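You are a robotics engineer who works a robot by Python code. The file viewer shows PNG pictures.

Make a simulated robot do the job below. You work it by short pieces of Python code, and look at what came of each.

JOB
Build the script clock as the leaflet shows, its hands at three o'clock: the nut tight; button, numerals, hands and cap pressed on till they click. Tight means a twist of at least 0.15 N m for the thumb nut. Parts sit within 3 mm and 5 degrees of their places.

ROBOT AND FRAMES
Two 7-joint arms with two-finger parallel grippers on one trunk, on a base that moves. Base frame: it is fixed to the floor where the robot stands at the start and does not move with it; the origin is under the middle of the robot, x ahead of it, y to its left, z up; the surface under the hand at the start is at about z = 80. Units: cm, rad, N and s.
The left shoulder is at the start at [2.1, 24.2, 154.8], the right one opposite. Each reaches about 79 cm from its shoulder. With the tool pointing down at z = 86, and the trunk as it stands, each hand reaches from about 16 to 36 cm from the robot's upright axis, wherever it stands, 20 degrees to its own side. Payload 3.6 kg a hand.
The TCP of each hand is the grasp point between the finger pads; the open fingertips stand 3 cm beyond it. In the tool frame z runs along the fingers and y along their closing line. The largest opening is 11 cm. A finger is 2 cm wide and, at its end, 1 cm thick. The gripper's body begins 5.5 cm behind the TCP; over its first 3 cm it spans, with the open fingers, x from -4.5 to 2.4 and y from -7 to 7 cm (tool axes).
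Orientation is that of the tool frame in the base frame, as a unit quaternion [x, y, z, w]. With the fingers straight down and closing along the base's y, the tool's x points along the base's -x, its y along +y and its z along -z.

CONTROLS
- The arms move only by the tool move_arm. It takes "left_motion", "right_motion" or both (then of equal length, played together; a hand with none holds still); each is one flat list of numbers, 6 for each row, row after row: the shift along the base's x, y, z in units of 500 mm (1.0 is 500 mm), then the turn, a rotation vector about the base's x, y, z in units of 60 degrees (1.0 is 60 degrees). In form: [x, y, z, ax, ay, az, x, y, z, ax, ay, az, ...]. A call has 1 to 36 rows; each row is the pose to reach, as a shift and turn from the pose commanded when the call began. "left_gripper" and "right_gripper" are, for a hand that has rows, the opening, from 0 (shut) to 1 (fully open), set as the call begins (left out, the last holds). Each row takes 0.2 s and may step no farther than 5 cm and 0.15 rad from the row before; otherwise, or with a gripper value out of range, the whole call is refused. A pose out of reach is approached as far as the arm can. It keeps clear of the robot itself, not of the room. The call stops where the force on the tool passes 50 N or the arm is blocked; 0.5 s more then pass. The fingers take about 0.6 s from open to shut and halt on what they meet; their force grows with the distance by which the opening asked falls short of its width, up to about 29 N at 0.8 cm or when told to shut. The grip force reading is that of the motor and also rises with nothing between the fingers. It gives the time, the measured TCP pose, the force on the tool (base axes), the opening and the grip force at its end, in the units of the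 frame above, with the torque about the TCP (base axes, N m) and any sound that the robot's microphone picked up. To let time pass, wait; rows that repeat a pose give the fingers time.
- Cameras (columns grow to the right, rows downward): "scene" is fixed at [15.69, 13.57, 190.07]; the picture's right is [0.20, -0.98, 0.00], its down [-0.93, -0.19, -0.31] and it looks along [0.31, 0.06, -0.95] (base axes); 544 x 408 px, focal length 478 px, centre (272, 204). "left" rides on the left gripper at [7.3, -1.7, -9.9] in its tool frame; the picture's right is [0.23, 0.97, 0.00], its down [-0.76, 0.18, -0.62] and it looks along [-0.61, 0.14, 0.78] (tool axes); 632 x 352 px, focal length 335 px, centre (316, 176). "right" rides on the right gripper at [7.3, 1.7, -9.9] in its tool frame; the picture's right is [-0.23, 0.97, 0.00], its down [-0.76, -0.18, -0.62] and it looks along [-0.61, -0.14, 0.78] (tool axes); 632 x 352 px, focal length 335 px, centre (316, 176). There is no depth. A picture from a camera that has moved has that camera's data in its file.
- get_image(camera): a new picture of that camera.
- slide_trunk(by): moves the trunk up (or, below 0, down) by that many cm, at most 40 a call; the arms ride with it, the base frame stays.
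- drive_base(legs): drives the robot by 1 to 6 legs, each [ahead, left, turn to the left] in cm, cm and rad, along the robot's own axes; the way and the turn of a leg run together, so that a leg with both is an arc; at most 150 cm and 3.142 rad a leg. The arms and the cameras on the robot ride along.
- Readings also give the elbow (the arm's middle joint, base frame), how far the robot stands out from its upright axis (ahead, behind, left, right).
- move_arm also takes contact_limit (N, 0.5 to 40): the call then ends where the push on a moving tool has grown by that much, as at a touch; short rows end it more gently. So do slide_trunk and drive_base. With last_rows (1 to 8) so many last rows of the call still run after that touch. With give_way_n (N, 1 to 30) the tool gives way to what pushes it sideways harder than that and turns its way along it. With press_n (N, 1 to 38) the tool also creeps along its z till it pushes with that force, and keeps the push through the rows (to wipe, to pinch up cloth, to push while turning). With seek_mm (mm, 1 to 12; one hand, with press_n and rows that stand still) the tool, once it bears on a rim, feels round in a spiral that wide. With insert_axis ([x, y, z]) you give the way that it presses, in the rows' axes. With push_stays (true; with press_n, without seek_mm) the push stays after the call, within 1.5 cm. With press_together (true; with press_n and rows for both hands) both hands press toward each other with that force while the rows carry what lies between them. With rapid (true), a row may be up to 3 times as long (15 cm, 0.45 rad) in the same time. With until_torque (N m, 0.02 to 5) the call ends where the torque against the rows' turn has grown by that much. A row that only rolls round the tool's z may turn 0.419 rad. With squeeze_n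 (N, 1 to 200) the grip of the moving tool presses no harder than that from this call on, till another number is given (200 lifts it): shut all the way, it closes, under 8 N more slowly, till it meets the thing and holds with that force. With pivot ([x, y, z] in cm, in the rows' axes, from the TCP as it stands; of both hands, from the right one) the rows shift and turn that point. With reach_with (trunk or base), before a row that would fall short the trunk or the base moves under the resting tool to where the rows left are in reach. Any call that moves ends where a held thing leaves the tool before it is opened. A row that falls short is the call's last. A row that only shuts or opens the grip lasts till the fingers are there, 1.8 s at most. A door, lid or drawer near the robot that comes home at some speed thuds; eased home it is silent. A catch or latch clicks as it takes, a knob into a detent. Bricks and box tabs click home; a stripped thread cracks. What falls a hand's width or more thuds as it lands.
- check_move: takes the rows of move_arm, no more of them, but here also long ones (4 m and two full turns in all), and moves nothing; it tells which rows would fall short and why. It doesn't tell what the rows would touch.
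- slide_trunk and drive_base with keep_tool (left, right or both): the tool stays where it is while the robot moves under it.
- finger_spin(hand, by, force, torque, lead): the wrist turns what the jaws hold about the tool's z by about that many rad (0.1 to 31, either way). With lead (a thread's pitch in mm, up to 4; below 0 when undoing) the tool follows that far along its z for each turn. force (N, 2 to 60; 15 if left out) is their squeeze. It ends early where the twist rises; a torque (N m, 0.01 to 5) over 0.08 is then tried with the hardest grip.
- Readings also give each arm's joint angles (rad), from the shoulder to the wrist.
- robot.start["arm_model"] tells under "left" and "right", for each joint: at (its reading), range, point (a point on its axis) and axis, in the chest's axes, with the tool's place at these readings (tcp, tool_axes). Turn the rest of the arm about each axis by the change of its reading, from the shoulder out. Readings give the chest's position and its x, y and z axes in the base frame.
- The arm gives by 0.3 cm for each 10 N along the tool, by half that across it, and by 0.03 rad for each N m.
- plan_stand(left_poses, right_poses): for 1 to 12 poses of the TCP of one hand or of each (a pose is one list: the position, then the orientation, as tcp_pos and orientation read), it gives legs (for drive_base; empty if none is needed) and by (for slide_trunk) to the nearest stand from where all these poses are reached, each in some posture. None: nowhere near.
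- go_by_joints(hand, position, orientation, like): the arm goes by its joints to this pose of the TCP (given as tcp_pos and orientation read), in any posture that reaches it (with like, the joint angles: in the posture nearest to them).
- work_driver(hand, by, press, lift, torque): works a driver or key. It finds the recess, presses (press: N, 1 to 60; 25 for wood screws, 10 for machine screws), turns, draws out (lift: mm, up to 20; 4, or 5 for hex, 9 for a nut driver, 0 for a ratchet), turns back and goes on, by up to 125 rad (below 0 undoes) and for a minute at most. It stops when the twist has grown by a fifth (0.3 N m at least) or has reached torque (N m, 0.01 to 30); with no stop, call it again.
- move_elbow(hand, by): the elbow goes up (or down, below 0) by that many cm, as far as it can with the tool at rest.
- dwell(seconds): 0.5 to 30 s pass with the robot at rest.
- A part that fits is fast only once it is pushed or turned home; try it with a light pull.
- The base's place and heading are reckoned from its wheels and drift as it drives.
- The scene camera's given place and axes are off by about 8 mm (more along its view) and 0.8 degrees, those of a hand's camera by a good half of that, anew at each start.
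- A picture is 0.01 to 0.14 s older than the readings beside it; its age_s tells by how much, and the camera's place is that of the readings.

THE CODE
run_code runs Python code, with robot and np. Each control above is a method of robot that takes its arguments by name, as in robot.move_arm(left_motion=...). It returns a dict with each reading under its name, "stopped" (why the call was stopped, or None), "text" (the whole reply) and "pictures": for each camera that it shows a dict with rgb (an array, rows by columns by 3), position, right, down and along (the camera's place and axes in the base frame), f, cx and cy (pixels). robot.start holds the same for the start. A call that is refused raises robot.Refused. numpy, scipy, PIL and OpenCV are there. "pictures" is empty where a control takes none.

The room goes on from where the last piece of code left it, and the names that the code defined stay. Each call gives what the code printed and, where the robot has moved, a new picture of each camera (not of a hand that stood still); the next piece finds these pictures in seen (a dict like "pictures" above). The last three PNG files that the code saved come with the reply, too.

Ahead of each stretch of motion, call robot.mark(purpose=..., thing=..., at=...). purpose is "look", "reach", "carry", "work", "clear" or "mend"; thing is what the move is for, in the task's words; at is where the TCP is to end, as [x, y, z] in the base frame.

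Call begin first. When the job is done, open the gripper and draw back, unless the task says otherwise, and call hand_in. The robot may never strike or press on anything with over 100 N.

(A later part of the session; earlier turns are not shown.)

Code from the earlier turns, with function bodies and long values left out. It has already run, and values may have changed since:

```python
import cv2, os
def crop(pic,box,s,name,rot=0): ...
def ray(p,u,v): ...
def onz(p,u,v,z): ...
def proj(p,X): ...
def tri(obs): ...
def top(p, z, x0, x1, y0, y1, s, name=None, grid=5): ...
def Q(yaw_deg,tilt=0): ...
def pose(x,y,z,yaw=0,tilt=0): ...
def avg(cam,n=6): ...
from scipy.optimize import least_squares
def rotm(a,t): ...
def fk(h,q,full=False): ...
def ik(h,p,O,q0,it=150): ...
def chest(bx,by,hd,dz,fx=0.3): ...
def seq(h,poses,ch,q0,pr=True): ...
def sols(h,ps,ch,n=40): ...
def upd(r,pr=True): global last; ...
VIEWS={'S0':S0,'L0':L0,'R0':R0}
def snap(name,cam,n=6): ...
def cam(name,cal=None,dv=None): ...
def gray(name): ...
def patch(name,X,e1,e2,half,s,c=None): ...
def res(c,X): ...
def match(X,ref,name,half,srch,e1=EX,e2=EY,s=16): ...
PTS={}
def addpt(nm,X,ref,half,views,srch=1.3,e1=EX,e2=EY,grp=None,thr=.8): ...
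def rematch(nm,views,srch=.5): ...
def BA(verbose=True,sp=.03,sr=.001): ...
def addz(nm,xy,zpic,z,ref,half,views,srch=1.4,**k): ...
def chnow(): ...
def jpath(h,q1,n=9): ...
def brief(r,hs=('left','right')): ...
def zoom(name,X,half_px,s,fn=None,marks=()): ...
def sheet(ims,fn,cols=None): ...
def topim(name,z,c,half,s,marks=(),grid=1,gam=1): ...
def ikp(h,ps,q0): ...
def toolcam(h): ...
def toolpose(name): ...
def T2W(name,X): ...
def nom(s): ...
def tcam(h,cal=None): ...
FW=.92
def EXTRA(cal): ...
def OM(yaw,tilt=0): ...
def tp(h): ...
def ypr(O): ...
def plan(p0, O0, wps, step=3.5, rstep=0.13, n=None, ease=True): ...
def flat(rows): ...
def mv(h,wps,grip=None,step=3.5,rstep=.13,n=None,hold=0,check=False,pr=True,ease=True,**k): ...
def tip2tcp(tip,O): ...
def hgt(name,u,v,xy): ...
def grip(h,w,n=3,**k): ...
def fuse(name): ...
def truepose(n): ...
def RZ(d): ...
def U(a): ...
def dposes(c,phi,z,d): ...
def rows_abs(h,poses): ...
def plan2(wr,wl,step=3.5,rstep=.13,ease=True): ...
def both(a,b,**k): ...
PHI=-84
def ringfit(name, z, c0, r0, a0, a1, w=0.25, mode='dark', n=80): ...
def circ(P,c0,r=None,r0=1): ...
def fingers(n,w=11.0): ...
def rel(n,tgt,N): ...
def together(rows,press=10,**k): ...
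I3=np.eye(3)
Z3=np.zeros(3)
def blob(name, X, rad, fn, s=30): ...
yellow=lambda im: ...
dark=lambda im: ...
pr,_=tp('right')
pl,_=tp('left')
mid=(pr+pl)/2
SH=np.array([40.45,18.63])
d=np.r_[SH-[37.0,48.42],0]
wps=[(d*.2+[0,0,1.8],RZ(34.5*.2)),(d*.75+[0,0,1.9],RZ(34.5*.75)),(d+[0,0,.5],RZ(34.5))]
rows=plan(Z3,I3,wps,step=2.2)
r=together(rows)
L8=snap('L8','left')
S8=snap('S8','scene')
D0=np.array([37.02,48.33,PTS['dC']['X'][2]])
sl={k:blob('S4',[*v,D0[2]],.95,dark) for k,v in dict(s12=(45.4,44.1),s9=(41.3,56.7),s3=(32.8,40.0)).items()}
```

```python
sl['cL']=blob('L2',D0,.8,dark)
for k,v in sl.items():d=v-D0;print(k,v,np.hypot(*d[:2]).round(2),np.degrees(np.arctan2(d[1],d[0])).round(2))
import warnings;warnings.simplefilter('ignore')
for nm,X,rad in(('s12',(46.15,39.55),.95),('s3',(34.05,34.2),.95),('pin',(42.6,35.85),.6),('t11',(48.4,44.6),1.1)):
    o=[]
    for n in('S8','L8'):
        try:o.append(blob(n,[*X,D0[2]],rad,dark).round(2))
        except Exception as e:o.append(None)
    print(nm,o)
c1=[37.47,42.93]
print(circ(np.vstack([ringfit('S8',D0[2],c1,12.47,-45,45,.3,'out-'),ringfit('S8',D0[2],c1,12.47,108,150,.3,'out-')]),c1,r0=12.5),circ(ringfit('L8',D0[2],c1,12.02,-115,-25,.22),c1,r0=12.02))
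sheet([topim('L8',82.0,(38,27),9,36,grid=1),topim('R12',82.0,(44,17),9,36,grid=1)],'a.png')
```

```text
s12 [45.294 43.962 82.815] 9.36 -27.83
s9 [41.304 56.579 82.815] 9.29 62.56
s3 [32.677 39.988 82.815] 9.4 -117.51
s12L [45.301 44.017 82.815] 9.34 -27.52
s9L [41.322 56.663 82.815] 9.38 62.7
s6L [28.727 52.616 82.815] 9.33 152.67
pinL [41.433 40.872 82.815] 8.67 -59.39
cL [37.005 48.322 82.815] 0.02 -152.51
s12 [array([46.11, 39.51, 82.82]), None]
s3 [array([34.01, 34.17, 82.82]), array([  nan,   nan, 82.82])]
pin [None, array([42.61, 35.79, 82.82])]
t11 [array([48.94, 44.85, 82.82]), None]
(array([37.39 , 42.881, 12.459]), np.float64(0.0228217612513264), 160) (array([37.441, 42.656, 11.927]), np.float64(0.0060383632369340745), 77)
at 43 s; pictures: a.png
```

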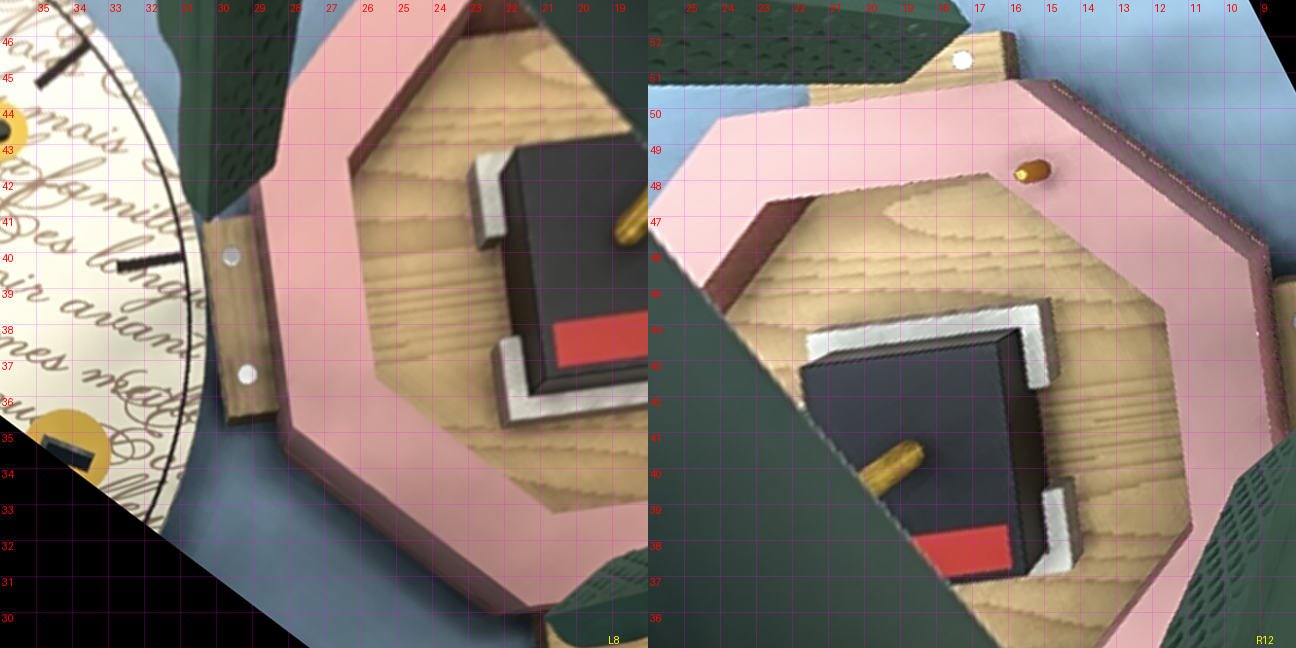

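```python
def dp2(c,phi,ztip,rad,tilt=15):
    c=np.array([c[0],c[1],ztip]);Or,Ol=OM(phi+180,tilt),OM(phi,tilt)
    return {'right':(tip2tcp(c+rad*U(phi),Or),Or),'left':(tip2tcp(c-rad*U(phi),Ol),Ol)}
DC=np.array([37.39,42.88])
H=dp2(DC,PHI,84.2,13.1)
m1=dp2((40.0,25.5),-58,87.6,11.5,4);m2=dp2((38.3,36.5),-76,87.3,12.8,12)
a,b=plan2([m1['right'],m2['right'],H['right']],[m1['left'],m2['left'],H['left']],step=3)
L=[m1,m2,H,dp2(DC,PHI,80.8,12.3),dp2(DC,PHI,80.8,11.7),dp2(DC,PHI,85.6,11.7),dp2((DC+SH)/2,PHI+14,85.6,11.7),dp2(SH,PHI+28.7,85.6,11.7),dp2(SH,PHI+28.7,80.5,11.7),dp2(SH,PHI+28.7,80.5,12.8),dp2(SH,PHI+28.7,86,14)]
t=robot.check_move(right_motion=flat(rows_abs('right',[l['right'] for l in L])),left_motion=flat(rows_abs('left',[l['left'] for l in L])))['text'];print(t)
robot.mark(purpose='mend',thing='dial',at=list(map(float,H['right'][0])))
if 'every' in t:r=both(a,b);print(H['right'][0],H['left'][0])
```

```text
every row is in reach
time_s: 46.3
left_tcp_pos: [35.64, 56.63, 87.16]
left_orientation: [0.663, 0.737, -0.088, 0.101]
left_contact_force: [0.1, -1.1, -0.2]
left_moment: [-0.02, 0.04, 0.0]
left_grip_width: 11.01
left_gripper_force: 0.1
left_joint angles: [1.082, 1.065, -1.166, 1.915, 1.967, -1.653, -0.597]
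right_tcp_pos: [38.8, 29.09, 86.99]
right_orientation: [0.739, -0.661, -0.096, -0.089]
right_contact_force: [0.5, 0.7, -0.1]
right_moment: [0.01, 0.0, 0.0]
right_grip_width: 10.94
right_gripper_force: 0.2
right_joint angles: [1.124, 0.387, -1.414, 2.108, 1.539, -1.845, 0.915]
left joints allow a turn about the tool's z of: [2.443, -3.665]
right joints allow a turn about the tool's z of: [2.094, -3.84]
trunk travel left (down, up): [-29.3, 47.0]
chest position: [11.59, 17.7, 118.0]
left cam-derived [35.79 56.7  87.02] [-84.07  15.33   0.22]
right cam-derived [38.75 29.14 87.01] [96.38 14.99 -0.14]
[38.84  29.08  87.098] [35.94  56.68  87.098]
at 46 s; pictures: scene, right, left
```

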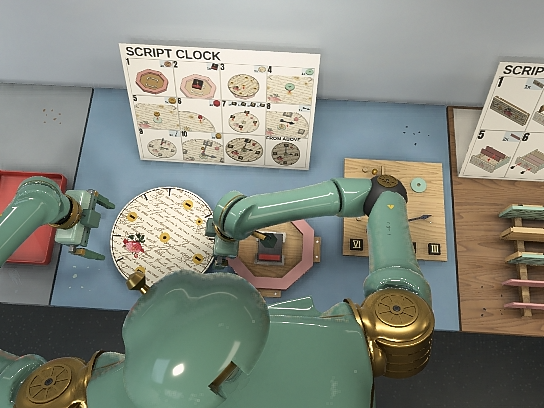

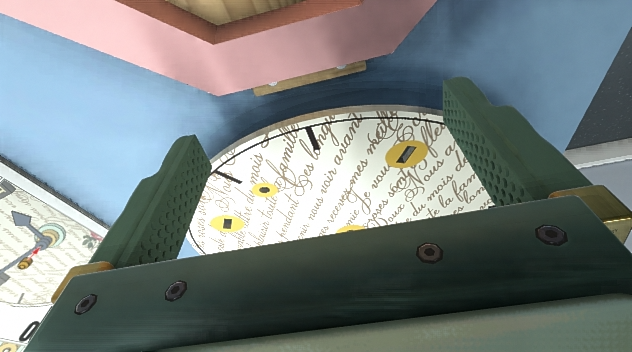

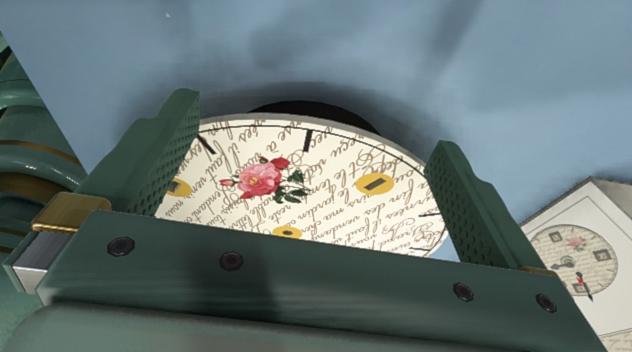

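```python
R13=snap('R13','right');L9=snap('L9','left');S9=snap('S9','scene')
def foot(pO,w=11.,zs=(3,1.5)):
    p,O=pO;return [p+np.array([[FW,s*w/2,z],[-FW,s*w/2,z],[-FW,s*(w/2+1),z],[FW,s*(w/2+1),z],[FW,s*w/2,z]])@O.T for s in(-1,1) for z in zs]
def circle(c,r): return np.array([[c[0],c[1],0]])+r*np.array([U(a) for a in range(0,361,3)])
G=dp2(DC,PHI,80.8,12.2)
sheet([topim('L9',79.85,(36.5,53),8,42,marks=foot(G['left'])+[circle(D0,6.5)]),topim('R13',82.0,(38.5,31),8,42,marks=foot(G['right']))],'a.png')
for n,a0,a1 in(('L9',60,130),('R13',-120,-45)):print(n,circ(ringfit(n,D0[2],DC,12.02,a0,a1,.25),DC,r=12.02))
print(circ(ringfit('S9',D0[2],DC,12.47,-50,150,.3,'out-',n=200),DC,r0=12.5),blob('S9',[*DC,D0[2]],.8,dark))
```

```text
L9 (array([37.531, 42.857]), np.float64(0.007028877916814835), 75)
R13 (array([37.306, 42.985]), np.float64(0.010531395556909295), 78)
(array([37.4  , 42.898, 12.456]), np.float64(0.025264787046647363), 200) [37.367 42.889 82.815]
at 46 s; pictures: a.png
```

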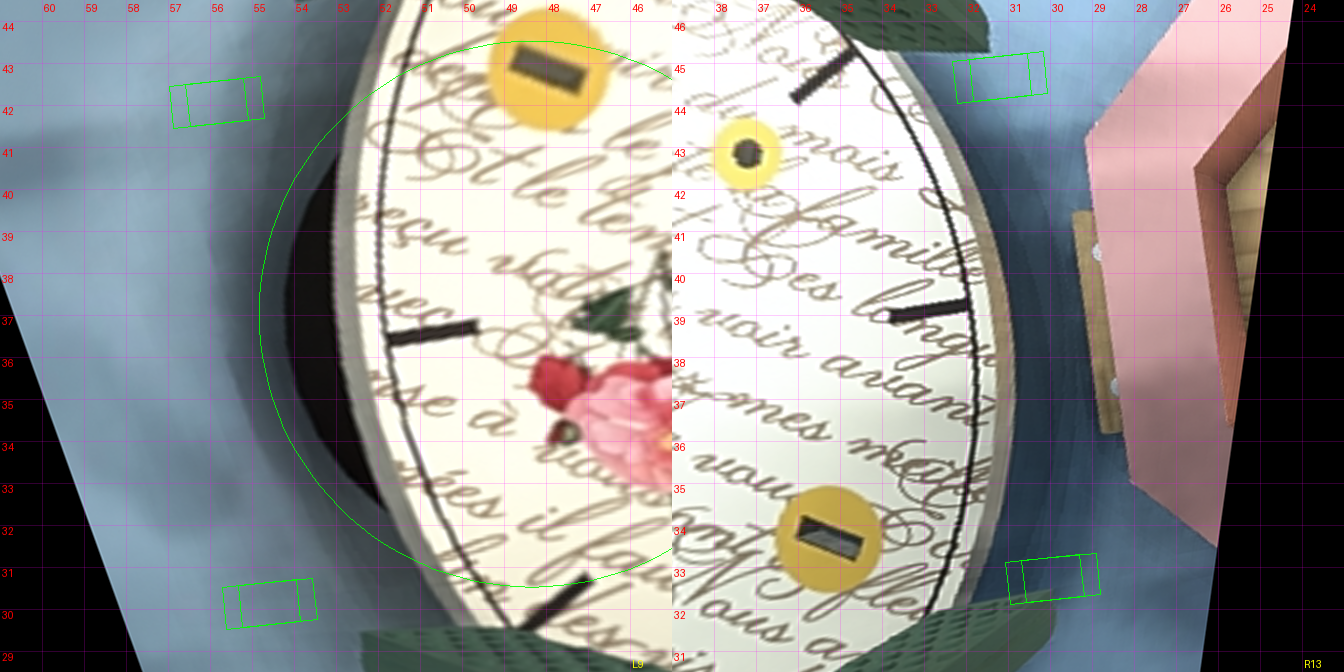

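```python
DC=np.array([37.39,42.89])
corr={'left':np.r_[np.array([37.531,42.857])-DC,0],'right':np.r_[np.array([37.306,42.985])-DC,0]}
W=[dp2(DC,PHI,82.4,12.75),dp2(DC,PHI,80.95,12.3),dp2(DC,PHI,80.85,11.9)]
a,b=plan2(*[[(w[h][0]+corr[h],w[h][1]) for w in W] for h in('right','left')],step=.9)
robot.mark(purpose='mend',thing='dial',at=list(map(float,W[-1]['right'][0])))
r=robot.move_arm(right_motion=flat(a),left_motion=flat(b));print(r['stopped'],r['left_contact_force'],r['right_contact_force'],len(a))
def together(rows,press=22,**k):
    pr,_=tp('right');pl,_=tp('left');piv=(pl-pr)/2+np.array([0,0,-1.2])
    r=brief(robot.move_arm(right_motion=flat(rows),left_motion=flat(rows),press_n=press,press_together=True,pivot=[float(x) for x in piv],**k))
    for h in('left','right'):p,O=tp(h);print(h,'cam-derived',p.round(2),ypr(O).round(2))
    return r
if r['stopped'] is None: r=together(np.zeros((6,6)))
```

```text
None [-0.4, 0.6, -0.3] [0.9, -0.9, -0.2] 5
time_s: 49.2
left_tcp_pos: [36.22, 55.62, 83.75]
left_orientation: [0.662, 0.739, -0.082, 0.09]
left_contact_force: [-2.2, 20.4, 0.0]
left_mean force: [-2.23, 18.63, 0.33]
left_moment: [0.26, 0.03, -0.07]
left_grip_width: 11.01
left_gripper_force: 0.1
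left_joint angles: [1.033, 1.002, -1.192, 1.88, 1.861, -1.616, -0.583]
right_tcp_pos: [38.78, 30.65, 83.69]
right_orientation: [0.738, -0.664, -0.09, -0.082]
right_contact_force: [2.0, -20.5, 0.1]
right_mean force: [1.73, -19.25, 0.35]
right_moment: [-0.25, -0.08, 0.12]
right_grip_width: 11.0
right_gripper_force: 1.4
right_joint angles: [1.07, 0.335, -1.438, 1.995, 1.454, -1.798, 0.85]
left joints allow a turn about the tool's z of: [2.443, -3.665]
right joints allow a turn about the tool's z of: [2.094, -3.84]
trunk travel left (down, up): [-29.3, 47.0]
chest position: [11.64, 17.72, 117.98]
left cam-derived [36.22 55.58 83.79] [-83.8   13.87  -0.12]
right cam-derived [38.82 30.88 83.86] [96.08 14.06 -0.21]
at 49 s; pictures: scene, right, left
```

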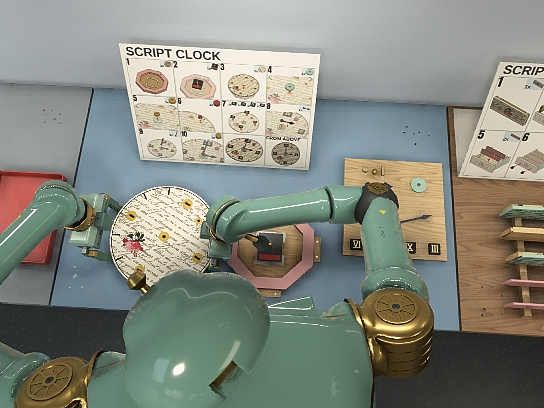

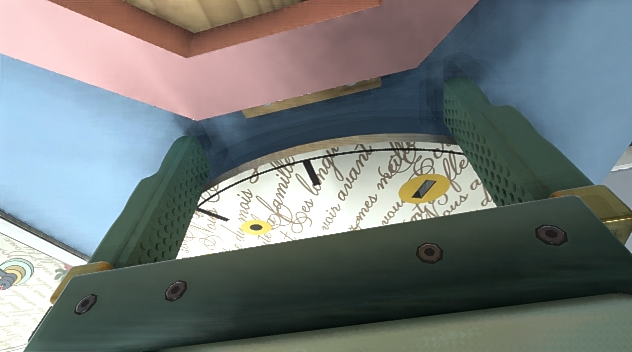

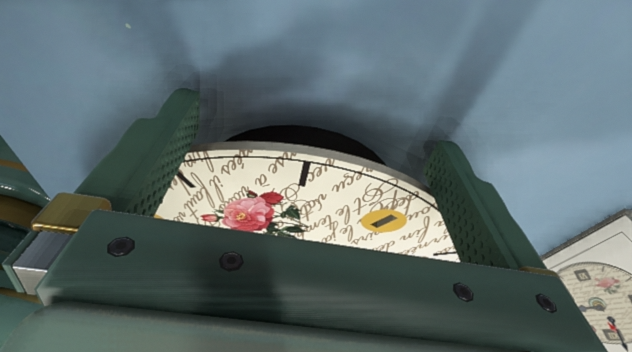

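```python
R14=snap('R14','right');L10=snap('L10','left');S10=snap('S10','scene')
c0=blob('S10',[*DC,D0[2]],.8,dark);print(c0)
d=np.r_[SH-c0[:2],0]
rows=plan(Z3,I3,[([0,0,2.2],I3),(d*.03+[0,0,3.8],RZ(28.7*.03)),(d*.14+[0,0,4.5],RZ(28.7*.14))],step=.75);print(len(rows))
robot.mark(purpose='carry',thing='dial',at=[47.4,8.5,88.3])
r=together(rows)
def slip(n0,n1):
    h=VIEWS[n0]['hand'];box=(200,165,470,235) if h=='left' else (225,165,470,215)
    a,b=[np.ascontiguousarray(gray(n)[box[1]:box[3],box[0]:box[2]]) for n in(n0,n1)]
    a,b=[x-cv2.GaussianBlur(x,(0,0),4) for x in(a,b)]
    return np.round(cv2.phaseCorrelate(a,b)[0],2)
snap('R15','right');snap('L11','left');print('slip px',slip('R14','R15'),slip('L10','L11'))
```

```text
[37.575 43.095 82.815]
11
time_s: 51.9
left_tcp_pos: [35.91, 52.07, 88.42]
left_orientation: [0.639, 0.76, -0.077, 0.091]
left_contact_force: [-3.3, 20.9, -1.4]
left_moment: [0.29, 0.11, -0.04]
left_grip_width: 11.01
left_gripper_force: 0.3
left_joint angles: [1.129, 1.004, -1.213, 2.044, 1.913, -1.689, -0.314]
right_tcp_pos: [40.0, 27.45, 88.38]
right_orientation: [0.76, -0.638, -0.095, -0.08]
right_contact_force: [3.0, -21.1, -1.0]
right_moment: [-0.28, -0.09, 0.17]
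right_grip_width: 11.0
right_gripper_force: 1.6
right_joint angles: [1.166, 0.452, -1.396, 2.14, 1.618, -1.841, 0.831]
left joints allow a turn about the tool's z of: [2.793, -3.316]
right joints allow a turn about the tool's z of: [2.094, -3.84]
trunk travel left (down, up): [-29.3, 47.0]
chest position: [11.63, 17.72, 117.99]
left cam-derived [35.98 51.96 88.25] [-80.04  13.66  -0.13]
right cam-derived [40.05 27.36 88.29] [99.83 14.22 -0.05]
slip px [-0.17  0.1 ] [0.06 0.51]
at 52 s; pictures: scene, right, left
```

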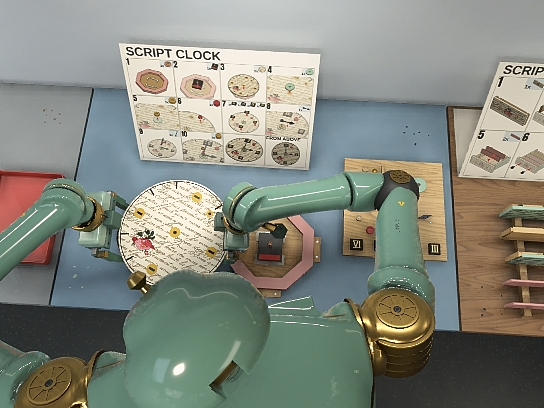

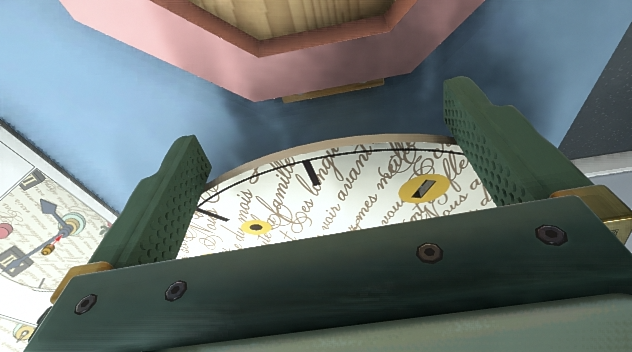

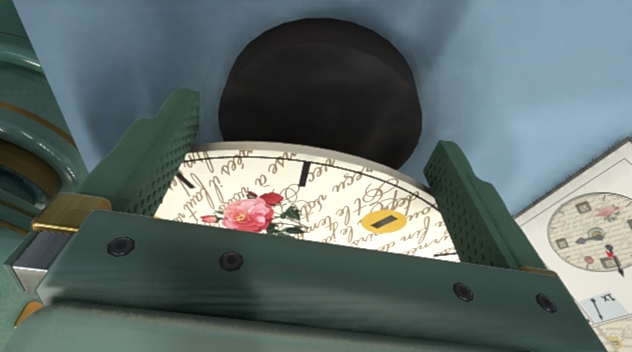

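```python
S11=snap('S11','scene')
zt=D0[2]+4.5
c1=blob('S11',c0+d*.14+[0,0,4.5],.8,dark)
def dialyaw(n,c,y0):
    out=[]
    for a,rr,rad in((0,9.35,.95),(90,9.35,.95),(-90,9.35,.95),(180,9.35,.95),(-31.95,8.67,.6)):
        X=c+rr*U(y0+a)
        im=top(cam(n),X[2],X[0]-.7,X[0]+.7,X[1]-.7,X[1]+.7,20).astype(float)
        if np.percentile(im[...,0]-im[...,2],40)<40: continue
        X=blob(n,X,rad,dark);out.append((a,X,rr))
    return out
ft=dialyaw('S11',c1,-17.1)
print(c1,[(a,(np.degrees(np.arctan2(*(X-c1)[1::-1]))-a).round(2),np.linalg.norm(X-c1).round(2)) for a,X,rr in ft])
d2=np.r_[SH-c1[:2],0];yaw2=7.6+17.1
rows=plan(Z3,I3,[(d2*.5+[0,0,.2],RZ(yaw2*.5)),(d2+[0,0,-.2],RZ(yaw2))],step=.9);print(len(rows),d2)
r=together(rows)
snap('R16','right');snap('L12','left');print('slip px',slip('R14','R16'),slip('L10','L12'))
```

```text
[38.017 39.705 87.315] [(0, np.float64(-17.25), np.float64(9.4)), (90, np.float64(-17.5), np.float64(9.34)), (-90, np.float64(-17.35), np.float64(9.34)), (180, np.float64(-17.5), np.float64(9.35)), (-31.95, np.float64(-17.24), np.float64(8.69))]
28 [  2.433 -21.075   0.   ]
time_s: 57.9
left_tcp_pos: [33.63, 28.82, 88.03]
left_orientation: [0.46, 0.879, -0.059, 0.109]
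left_contact_force: [-12.1, 17.5, -1.3]
left_moment: [0.25, 0.14, -0.01]
left_grip_width: 11.01
left_gripper_force: 0.6
left_joint angles: [1.192, 0.438, -1.518, 2.286, 1.564, -1.834, 1.002]
right_tcp_pos: [47.82, 8.27, 88.23]
right_orientation: [0.878, -0.462, -0.108, -0.057]
right_contact_force: [11.0, -18.4, -0.9]
right_moment: [-0.25, -0.13, 0.13]
right_grip_width: 11.0
right_gripper_force: 1.3
right_joint angles: [1.026, 1.131, -1.192, 2.262, 1.833, -1.628, -0.227]
left joints allow a turn about the tool's z of: [4.014, -1.92]
right joints allow a turn about the tool's z of: [3.142, -2.793]
trunk travel left (down, up): [-29.3, 47.0]
chest position: [11.63, 17.67, 117.99]
left cam-derived [33.73 28.81 88.15] [-55.4   14.38  -0.14]
right cam-derived [47.82  8.31 88.2 ] [124.37  13.98   0.07]
slip px [0.07 1.54] [0.22 1.89]
at 58 s; pictures: scene, right, left
```

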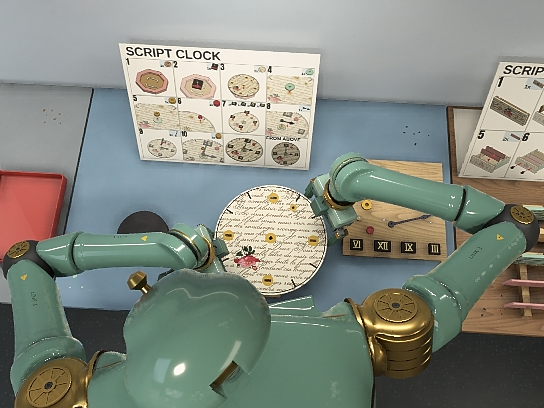

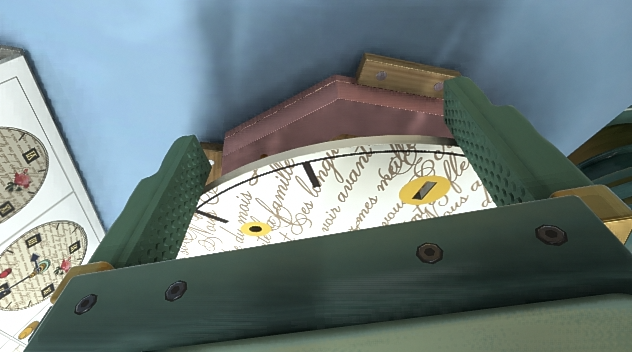

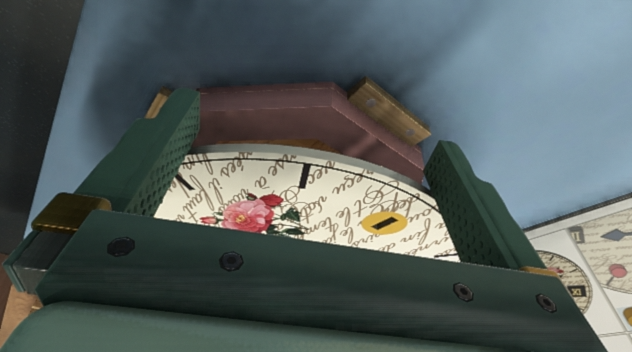

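```python
red=lambda im:np.clip((im[...,0]-im[...,1])-25,0,60)
def stripe(n):
    X=np.array([37.6,18.25,82.05]);s=30;rad=3.2
    im=top(cam(n),X[2],X[0]-rad,X[0]+rad,X[1]-rad,X[1]+rad,s).astype(float)
    ii,jj=np.mgrid[:im.shape[0],:im.shape[1]];dx=rad-(ii+.5)/s;dy=rad-(jj+.5)/s
    u=dx*U(7.6)[0]+dy*U(7.6)[1];v=-dx*U(7.6)[1]+dy*U(7.6)[0]
    w=np.clip(im[...,0]-im[...,1]-15,0,None)*((abs(u)<1.0)&(abs(v)<2.72))
    return X+[(w*dx).sum()/w.sum(),(w*dy).sum()/w.sum(),0]
for n in('S6','S7','S8','R8','R12'):print(n,stripe(n)+2.84*U(7.6))
for n in('S1','S3','S4','S8'):print(n,'pin',blob(n,[48.25,15.1,82.55],.6,lambda im:np.percentile(im[...,2],70)*.85-im[...,2]))
def dialpose(n,c,z,y0=7.6):
    c=np.array([c[0],c[1],z]);rg=circ(np.vstack([ringfit(n,z,c,12.47,a,b,.3,'out-') for a,b in((-25,70),(-150,-90))]),c,r0=12.46)
    cc=blob(n,c,.95,lambda im:np.clip(im[...,0]*0+175-im[...,2],0,90))
    ch=blob(n,c,.8,dark);ft=dialyaw(n,ch,y0)
    A=np.array([rr*U(a) for a,X,rr in ft])[:,:2];B=np.array([X for a,X,rr in ft])[:,:2]
    f=lambda x:(A@rotm([0,0,1],np.radians(x[2]))[:2,:2].T*x[3]+x[:2]-B).ravel()
    s=least_squares(f,[c[0],c[1],y0,1.]);print('rim',rg,'ring',cc,'hole',ch,'\nslots',s.x,len(ft),np.abs(s.fun).max().round(3));return s.x
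S12=snap('S12','scene');x=dialpose('S12',SH,87.25)
sheet([topim('S12',87.25,SH,14,24,grid=2),topim('S12',87.25,SH,2,168,grid=.5)],'a.png')
```

```text
S6 [40.448 18.662 82.05 ]
S7 [40.45  18.654 82.05 ]
S8 [40.439 18.704 82.05 ]
R8 [40.463 18.657 82.05 ]
R12 [40.561 17.45  82.05 ]
S1 pin [48.2   15.043 82.55 ]
S3 pin [48.211 14.815 82.55 ]
S4 pin [48.199 15.046 82.55 ]
S8 pin [48.374 15.007 82.55 ]
rim (array([40.544, 18.509, 12.22 ]), np.float64(0.03977882526565324), 160) ring [40.547 18.639 87.25 ] hole [40.842 18.625 87.25 ] 
slots [40.838 18.608  7.152  1.001] 5 0.064
at 58 s; pictures: a.png
```

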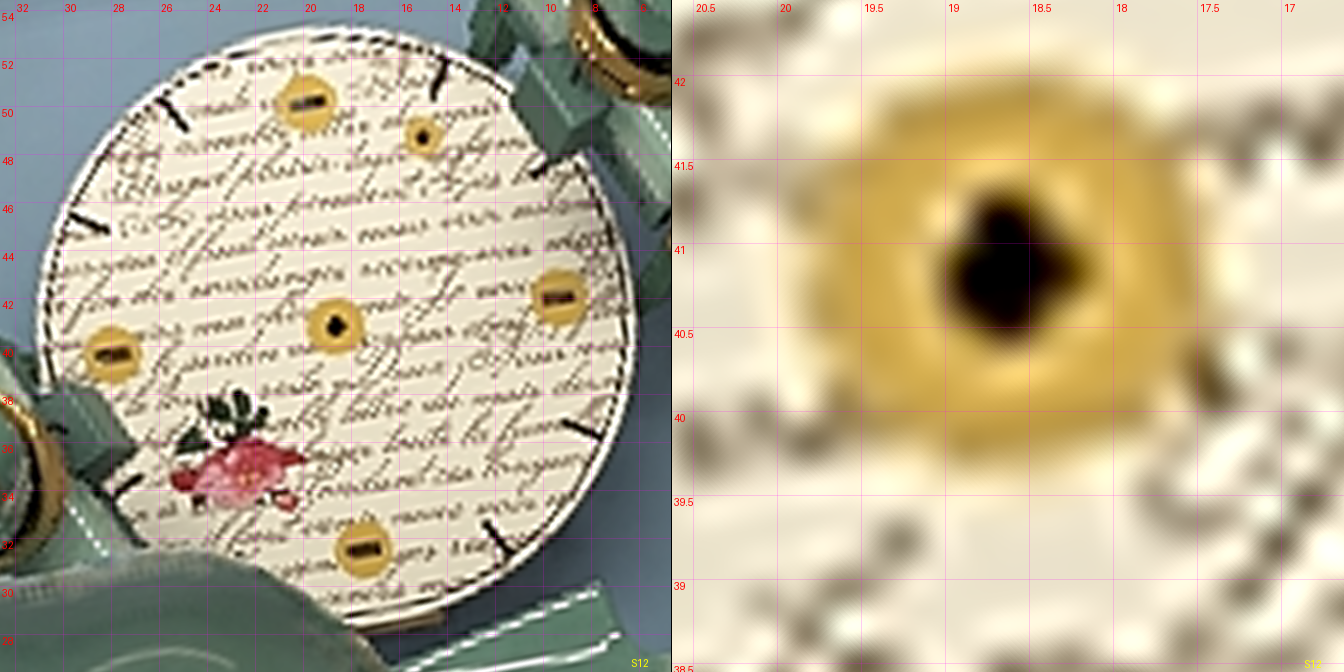

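```python
TG=np.array([40.43,18.66]);YT=7.4
dd=np.r_[TG-x[:2],0]
rows=plan(Z3,I3,[(dd+[0,0,-.4],RZ(YT-x[2])),(dd+[0,0,-1.85],RZ(YT-x[2]))],step=.35);print(len(rows))
robot.mark(purpose='carry',thing='dial',at=[47.4,8.4,83.5])
try: r=together(rows,contact_limit=7)
except robot.Refused as e: print(e);r=together(rows)
S13=snap('S13','scene');snap('R17','right');snap('L13','left');print('slip px',slip('R14','R17'),slip('L10','L13'))
x=dialpose('S13',TG,85.4)
sheet([topim('S13',85.4,SH,2,168,grid=.5),zoom('R17',[48.2,15.1,84.5],45,7)],'a.png')
```

```text
7
time_s: 59.8
left_tcp_pos: [33.33, 28.83, 86.39]
left_orientation: [0.458, 0.88, -0.06, 0.108]
left_contact_force: [-12.8, 19.3, -1.2]
left_moment: [0.26, 0.17, -0.05]
left_grip_width: 11.01
left_gripper_force: 0.0
left_joint angles: [1.145, 0.447, -1.541, 2.272, 1.494, -1.812, 0.983]
right_tcp_pos: [47.45, 8.37, 86.35]
right_orientation: [0.88, -0.459, -0.108, -0.056]
right_contact_force: [13.3, -19.1, -0.2]
right_moment: [-0.22, -0.15, 0.11]
right_grip_width: 11.0
right_gripper_force: 1.9
right_joint angles: [0.983, 1.115, -1.204, 2.243, 1.77, -1.592, -0.255]
left joints allow a turn about the tool's z of: [4.014, -1.92]
right joints allow a turn about the tool's z of: [3.142, -2.793]
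trunk travel left (down, up): [-29.3, 47.0]
chest position: [11.63, 17.68, 117.99]
left cam-derived [33.27 28.81 86.24] [-54.87  14.19  -0.24]
right cam-derived [47.47  8.33 86.42] [124.8   14.07   0.1 ]
slip px [0.1  1.57] [0.3  2.23]
rim (array([40.477, 18.615, 12.455]), np.float64(0.021551885114726055), 160) ring [40.411 18.685 85.4  ] hole [40.478 18.632 85.4  ] 
slots [40.461 18.643  7.768  1.   ] 5 0.042
at 60 s; pictures: scene, right, left, a.png
```

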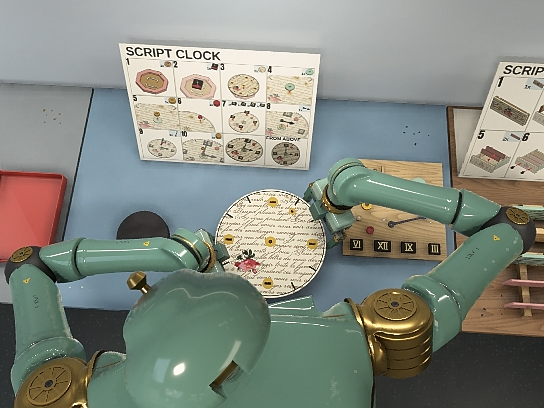

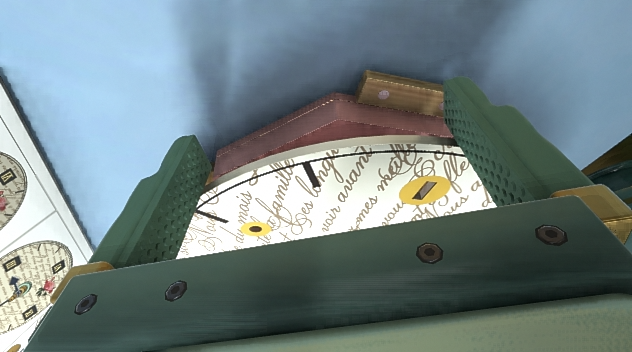

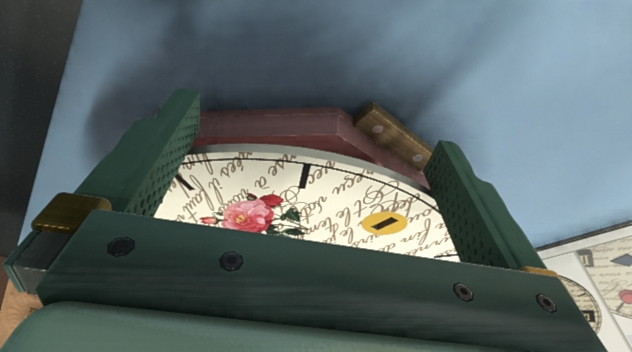

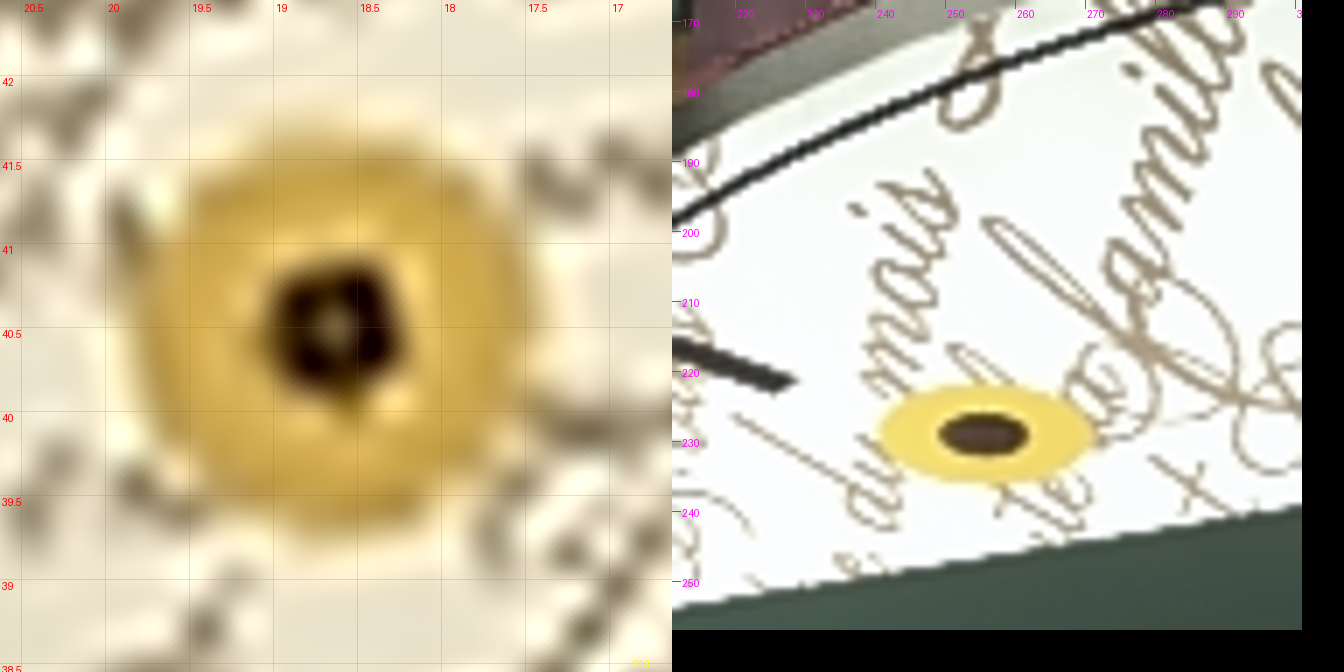

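```python
dd=np.array([-.02,.02,0])
rows=plan(Z3,I3,[(dd+[0,0,-.5],RZ(-.3)),(dd+[0,0,-3.1],RZ(-.3))],step=.25,ease=False);print(len(rows))
r=together(rows,contact_limit=5)
S14=snap('S14','scene');snap('R18','right');snap('L14','left');print('slip px',slip('R14','R18'),slip('L10','L14'))
z=85.4+(tp('right')[0][2]+tp('left')[0][2])/2-86.35;print(z)
x=dialpose('S14',TG,z)
sheet([topim('S14',z,SH,2,168,grid=.5),zoom('R18',[48.2,15.1,z],45,7)],'a.png')
```

```text
13
time_s: 63.0
left_tcp_pos: [33.35, 28.81, 83.32]
left_orientation: [0.46, 0.88, -0.056, 0.107]
left_contact_force: [-1.6, 1.5, 0.6]
left_moment: [-0.02, 0.01, -0.06]
left_grip_width: 11.01
left_gripper_force: 0.0
left_joint angles: [1.079, 0.45, -1.567, 2.217, 1.396, -1.763, 0.908]
right_tcp_pos: [47.47, 8.3, 83.36]
right_orientation: [0.879, -0.461, -0.105, -0.056]
right_contact_force: [1.2, -1.7, -1.2]
right_moment: [-0.02, -0.02, 0.07]
right_grip_width: 10.94
right_gripper_force: 0.1
right_joint angles: [0.916, 1.093, -1.223, 2.194, 1.67, -1.531, -0.298]
left joints allow a turn about the tool's z of: [4.014, -2.094]
right joints allow a turn about the tool's z of: [3.316, -2.618]
trunk travel left (down, up): [-29.3, 47.0]
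chest position: [11.63, 17.68, 117.99]
stopped in row 13 (left hand): the force on the tool changed by as much as was asked; the commanded pose now lies on the row's line, as far along as the tool got
left cam-derived [33.3  28.95 83.29] [-55.26  13.89  -0.02]
right cam-derived [47.4   8.27 83.45] [124.68  13.71  -0.14]
slip px [1.53 2.97] [-0.    3.76]
82.41793348578437
rim (array([40.48 , 18.632, 12.47 ]), np.float64(0.022851448209558534), 160) ring [40.401 18.661 82.418] hole [40.585 18.615 82.418] 
slots [40.492 18.653  7.232  1.001] 5 0.087
at 63 s; pictures: scene, right, left, a.png
```

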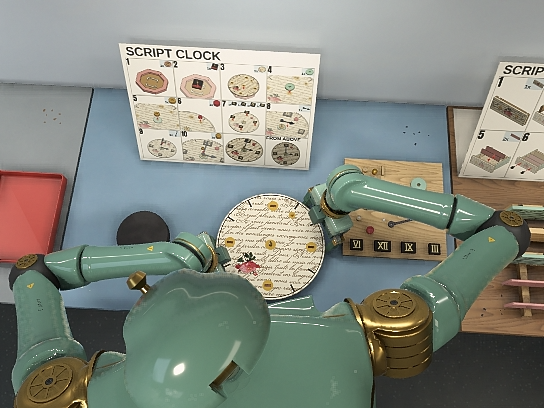

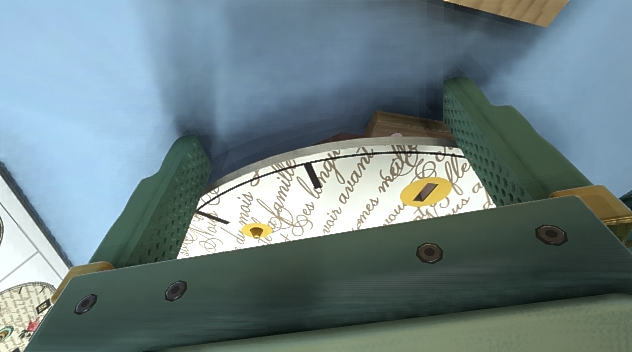

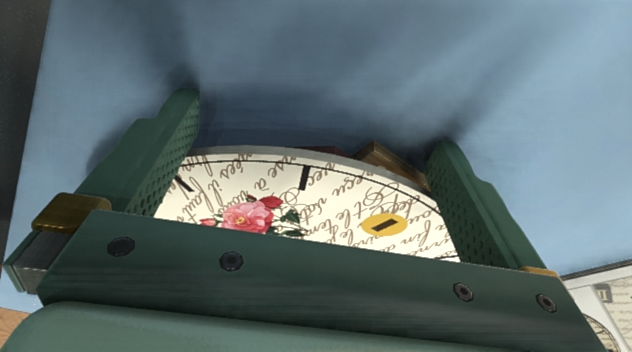

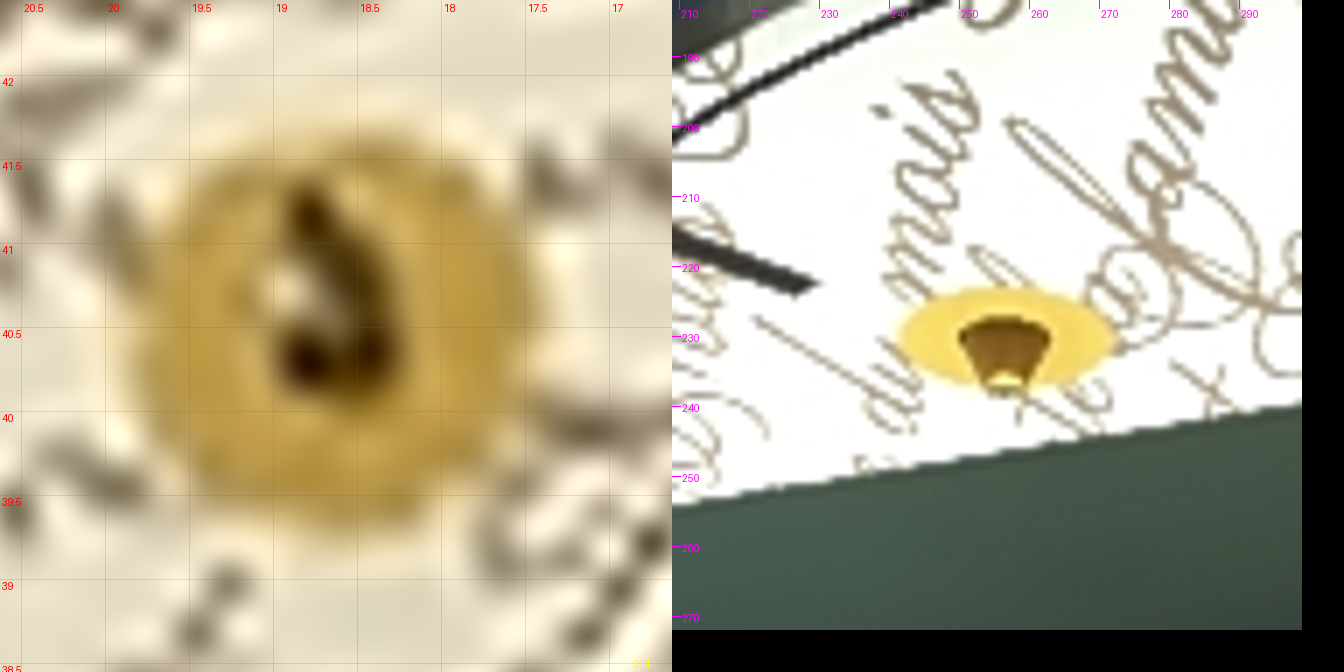

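```python
o=U(-55.3)*1.3
a=plan(Z3,I3,[(o+[0,0,.5],I3)],n=2);b=plan(Z3,I3,[(-o+[0,0,.5],I3)],n=2)
robot.mark(purpose='clear',thing='dial',at=[48.2,7.2,94])
r=robot.move_arm(right_motion=flat(a),left_motion=flat(b));print(r['stopped'],r['left_contact_force'],r['right_contact_force'])
r=upd(robot.slide_trunk(by=11))
```

```text
None [0.1, -0.1, -0.2] [-0.9, -0.7, 0.1]
time_s: 65.7
left_tcp_pos: [32.47, 29.91, 94.85]
left_orientation: [0.46, 0.879, -0.055, 0.108]
left_contact_force: [-0.1, 0.7, 0.3]
left_moment: [-0.01, 0.02, 0.01]
left_grip_width: 11.01
left_gripper_force: 0.2
left_joint angles: [1.19, 0.492, -1.696, 2.18, 1.415, -1.553, 0.834]
left_elbow: [20.34, 60.76, 115.89]
right_tcp_pos: [48.2, 7.31, 94.76]
right_orientation: [0.878, -0.462, -0.107, -0.056]
right_contact_force: [0.6, -0.4, -0.4]
right_moment: [0.0, -0.01, -0.01]
right_grip_width: 10.93
right_gripper_force: 0.1
right_joint angles: [0.88, 1.07, -1.204, 2.08, 1.752, -1.548, -0.389]
right_elbow: [42.52, -23.87, 117.66]
trunk travel left (down, up): [-40.3, 36.0]
robot x, y, heading: [6.56, 15.59, 0.395]
stands out: [42.7, 29.8, 42.4, 57.4]
chest position: [8.87, 16.52, 129.1]
chest axes: [[0.9198, 0.3856, -0.0721], [-0.3866, 0.9222, 0.0002], [0.0666, 0.0277, 0.9974]]
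at 66 s; pictures: scene, right, left
```

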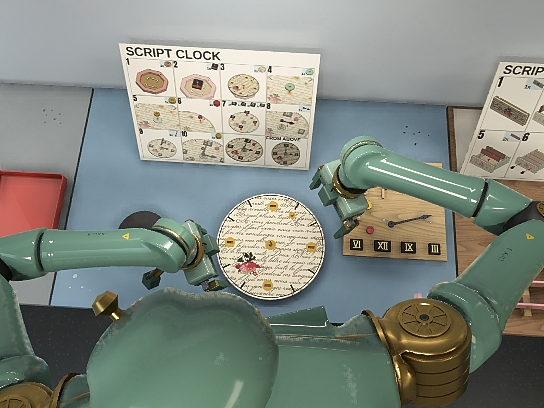

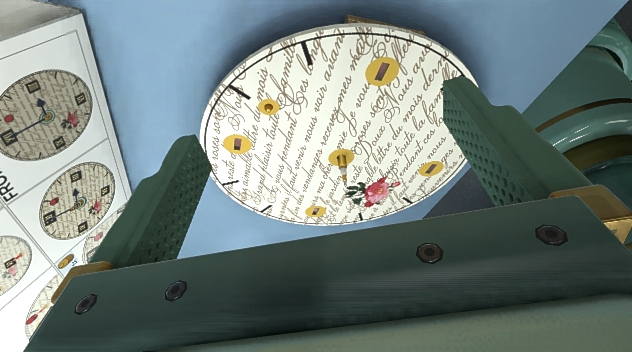

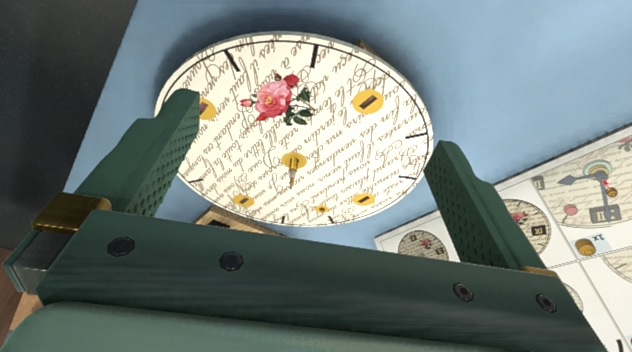

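```python
S15=snap('S15','scene');R19=snap('R19','right');L15=snap('L15','left')
CC=np.array([40.48,18.64,82.62]);YD=7.3
for nm,a,rr in(('e12',0,9.35),('e9',90,9.35),('e3',-90,9.35),('e6',180,9.35)):addpt(nm,CC+rr*U(YD+a),'S15',1.3,['R19','L15'],.6,grp='dial2',thr=.7)
for a in(30,60,120,150,-30,-60,-120,-150):addpt(f'et{a}',CC+10.9*U(YD+a),'S15',1.0,['R19','L15'],.6,grp='dial2',thr=.7)
addpt('erose',CC+6.6*U(YD+135),'S15',1.6,['R19','L15'],.6,grp='dial2',thr=.7)
for i,(a,rr) in enumerate([(a,5.2) for a in range(0,360,45)]+[(a+45,8.3) for a in (0,180)]):addpt(f'ew{i}',CC+rr*U(YD+a),'R19',1.2,['L15'],.6,grp='dial2',thr=.7)
print({k:len(q['obs']) for k,q in PTS.items() if k[0]=='e'})
BA(sp=.07,sr=.002)
zd=np.median([q['X'][2] for k,q in PTS.items() if k[0]=='e'])
x=dialpose('S15',CC,zd)
for n in('R19','L15'):print(n,circ(ringfit(n,zd,CC,12.02,0,360,.22,n=300),CC,r0=12.02))
for k in('washer','nut','htip','VI','XII','IX','III'):print(k,PTS[k]['X'])
sheet([topim(n,z,c,3,70) for n in('R3','R1') for z,c in((81.38,(62.4,-13.8)),(81.66,(54.8,-2.1)),(81.6,(61,-2.5)))],'a.png',3)
```

```text
{'e12': 3, 'e9': 3, 'e3': 3, 'e6': 2, 'et30': 3, 'et60': 3, 'et120': 3, 'et150': 3, 'et-30': 3, 'et-60': 3, 'et-120': 2, 'et-150': 1, 'erose': 3, 'ew0': 2, 'ew1': 2, 'ew2': 2, 'ew3': 2, 'ew4': 2, 'ew5': 2, 'ew6': 2, 'ew7': 2, 'ew8': 2, 'ew9': 2}
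left [ 0.003 -0.002  0.007 -0.196 -0.196 -0.877] +- [0.002 0.001 0.001 0.03  0.033 0.04 ]
right [ 0.004  0.006  0.004 -0.18   0.062 -0.273] +- [0.002 0.001 0.001 0.03  0.031 0.036]
scene [0.001 0.002 0.014 0.416 0.297 0.284] +- [0.003 0.002 0.001 0.219 0.331 0.091]
odo [-0.06  -0.083 -0.003] +- [0.078 0.103 0.002]
{'board': np.float64(80.9), 'brk': np.float64(81.13), 'case': np.float64(82.03), 'dial': np.float64(82.84), 'dial2': np.float64(82.63), 'jig': np.float64(80.75), 'num': np.float64(81.79), 'table': np.float64(79.87)}
L1 n26 0.06; S0 n30 0.09; L2 n26 0.05; L3 n19 0.05; S1 n27 0.10; L0 n31 0.11; R1 n21 0.14; L5 n4 0.09; R0 n13 0.09; R3 n6 0.12; R2 n14 0.08; R4 n2 0.05; R6 n3 0.14; R7 n3 0.13; R5 n2 0.09; S4 n4 0.21; R8 n1 0.03; R9 n3 0.14; S15 n12 0.06; R19 n21 0.05; L15 n21 0.04
rim (array([40.407, 18.62 , 12.448]), np.float64(0.02228450518473224), 160) ring [40.453 18.644 82.632] hole [40.58  18.625 82.632] 
slots [40.428 18.655  7.243  1.   ] 5 0.104
R19 (array([40.437, 18.62 , 12.005]), np.float64(0.010770518829433584), 271)
L15 (array([40.426, 18.627, 12.007]), np.float64(0.011219661655671231), 275)
washer [ 62.158 -13.619  81.409]
nut [54.674 -1.987 81.68 ]
htip [60.476 -6.438 81.092]
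VI [44.579 -0.849 81.786]
XII [45.364 -6.967 81.785]
IX [ 46.087 -12.789  81.784]
III [ 46.869 -18.729  81.785]
at 66 s; pictures: a.png
```

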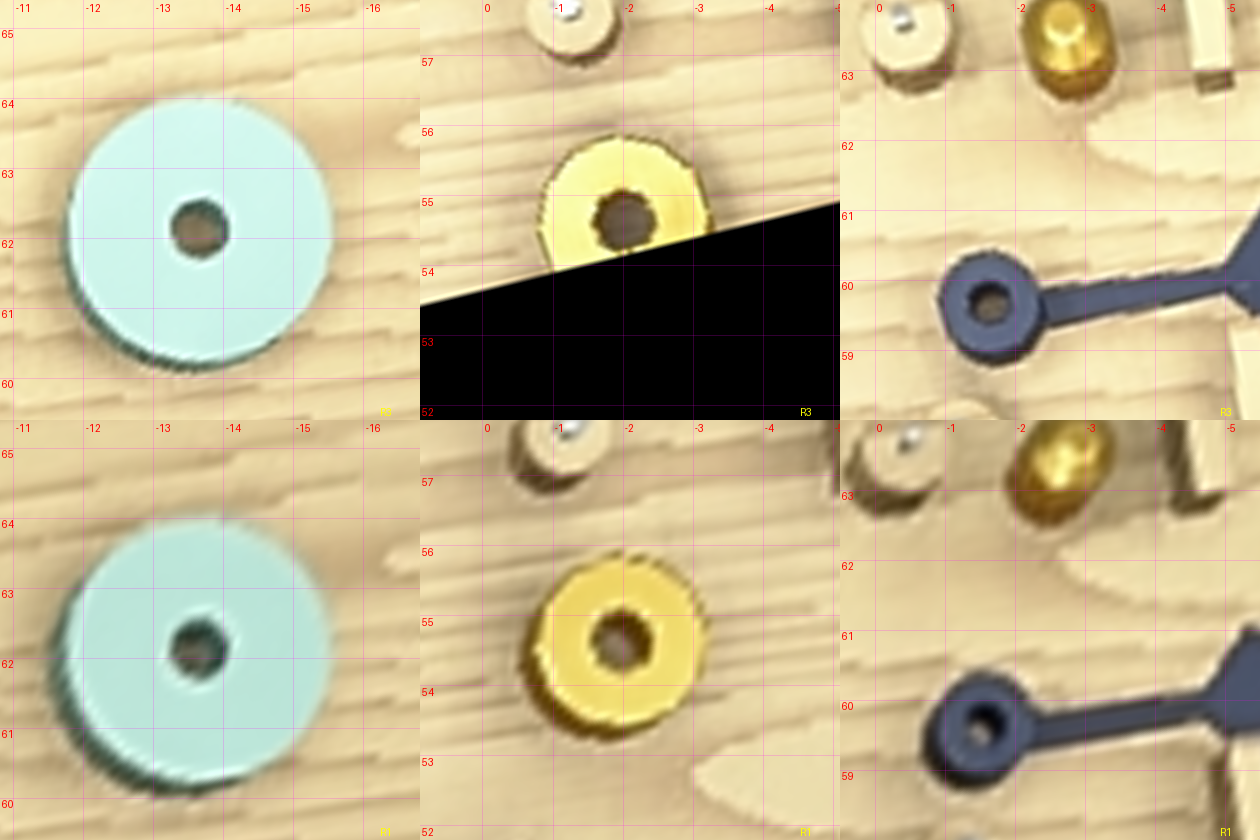

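```python
CC=np.array([40.43,18.63,82.63]);YD=7.25
WA=np.array([62.14,-13.66]);YW=25
park=(np.r_[(CC+25.5*U(120))[:2],90.0],OM(-60,36))
hov=(np.r_[WA,86.0],OM(YW))
chk=[(np.r_[WA,90],OM(YW)),(np.r_[WA,84],OM(YW)),(np.r_[WA,91],OM(YW)),(np.r_[CC[:2],91],OM(YW)),(np.r_[CC[:2],85.6],OM(YW)),(np.r_[CC[:2],88],OM(YD))]+[(np.r_[(CC+9.35*U(YD+a))[:2],z],OM(YD)) for a in(0,90,180,-90) for z in(88,85.6)]
print(robot.check_move(right_motion=flat(rows_abs('right',chk)),left_motion=flat(rows_abs('left',[park]*len(chk))))['text'])
a,b=plan2([(np.array([58.5,-8.5,91]),OM(50,4)),hov],[park],rstep=.135)
robot.mark(purpose='reach',thing='washer',at=list(map(float,hov[0])))
r=both(a,b,right_gripper=5.4/11);print(hov[0],park[0])
```

```text
every row is in reach
time_s: 69.1
left_tcp_pos: [27.64, 40.75, 90.3]
left_orientation: [0.473, 0.826, -0.153, 0.267]
left_contact_force: [0.1, 1.3, 0.0]
left_moment: [0.0, 0.01, 0.0]
left_grip_width: 11.01
left_gripper_force: 0.0
left_joint angles: [0.934, 1.086, -1.662, 2.189, 1.222, -0.705, -0.126]
right_tcp_pos: [62.23, -13.59, 86.18]
right_orientation: [-0.216, 0.976, -0.002, -0.001]
right_contact_force: [-0.3, 0.5, 0.1]
right_moment: [-0.02, 0.0, -0.03]
right_grip_width: 5.42
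right_gripper_force: 0.1
right_joint angles: [0.77, 1.18, -1.175, 1.436, 1.672, -1.314, 0.581]
left joints allow a turn about the tool's z of: [3.665, -3.142]
right joints allow a turn about the tool's z of: [2.443, -3.491]
trunk travel left (down, up): [-40.3, 36.0]
chest position: [8.83, 16.45, 129.05]
left cam-derived [27.61 40.71 90.13] [-59.59  35.87  -0.08]
right cam-derived [ 62.07 -13.61  86.01] [25.01 -0.11 -0.12]
[ 62.14 -13.66  86.  ] [27.68  40.714 90.   ]
at 69 s; pictures: scene, right, left
```

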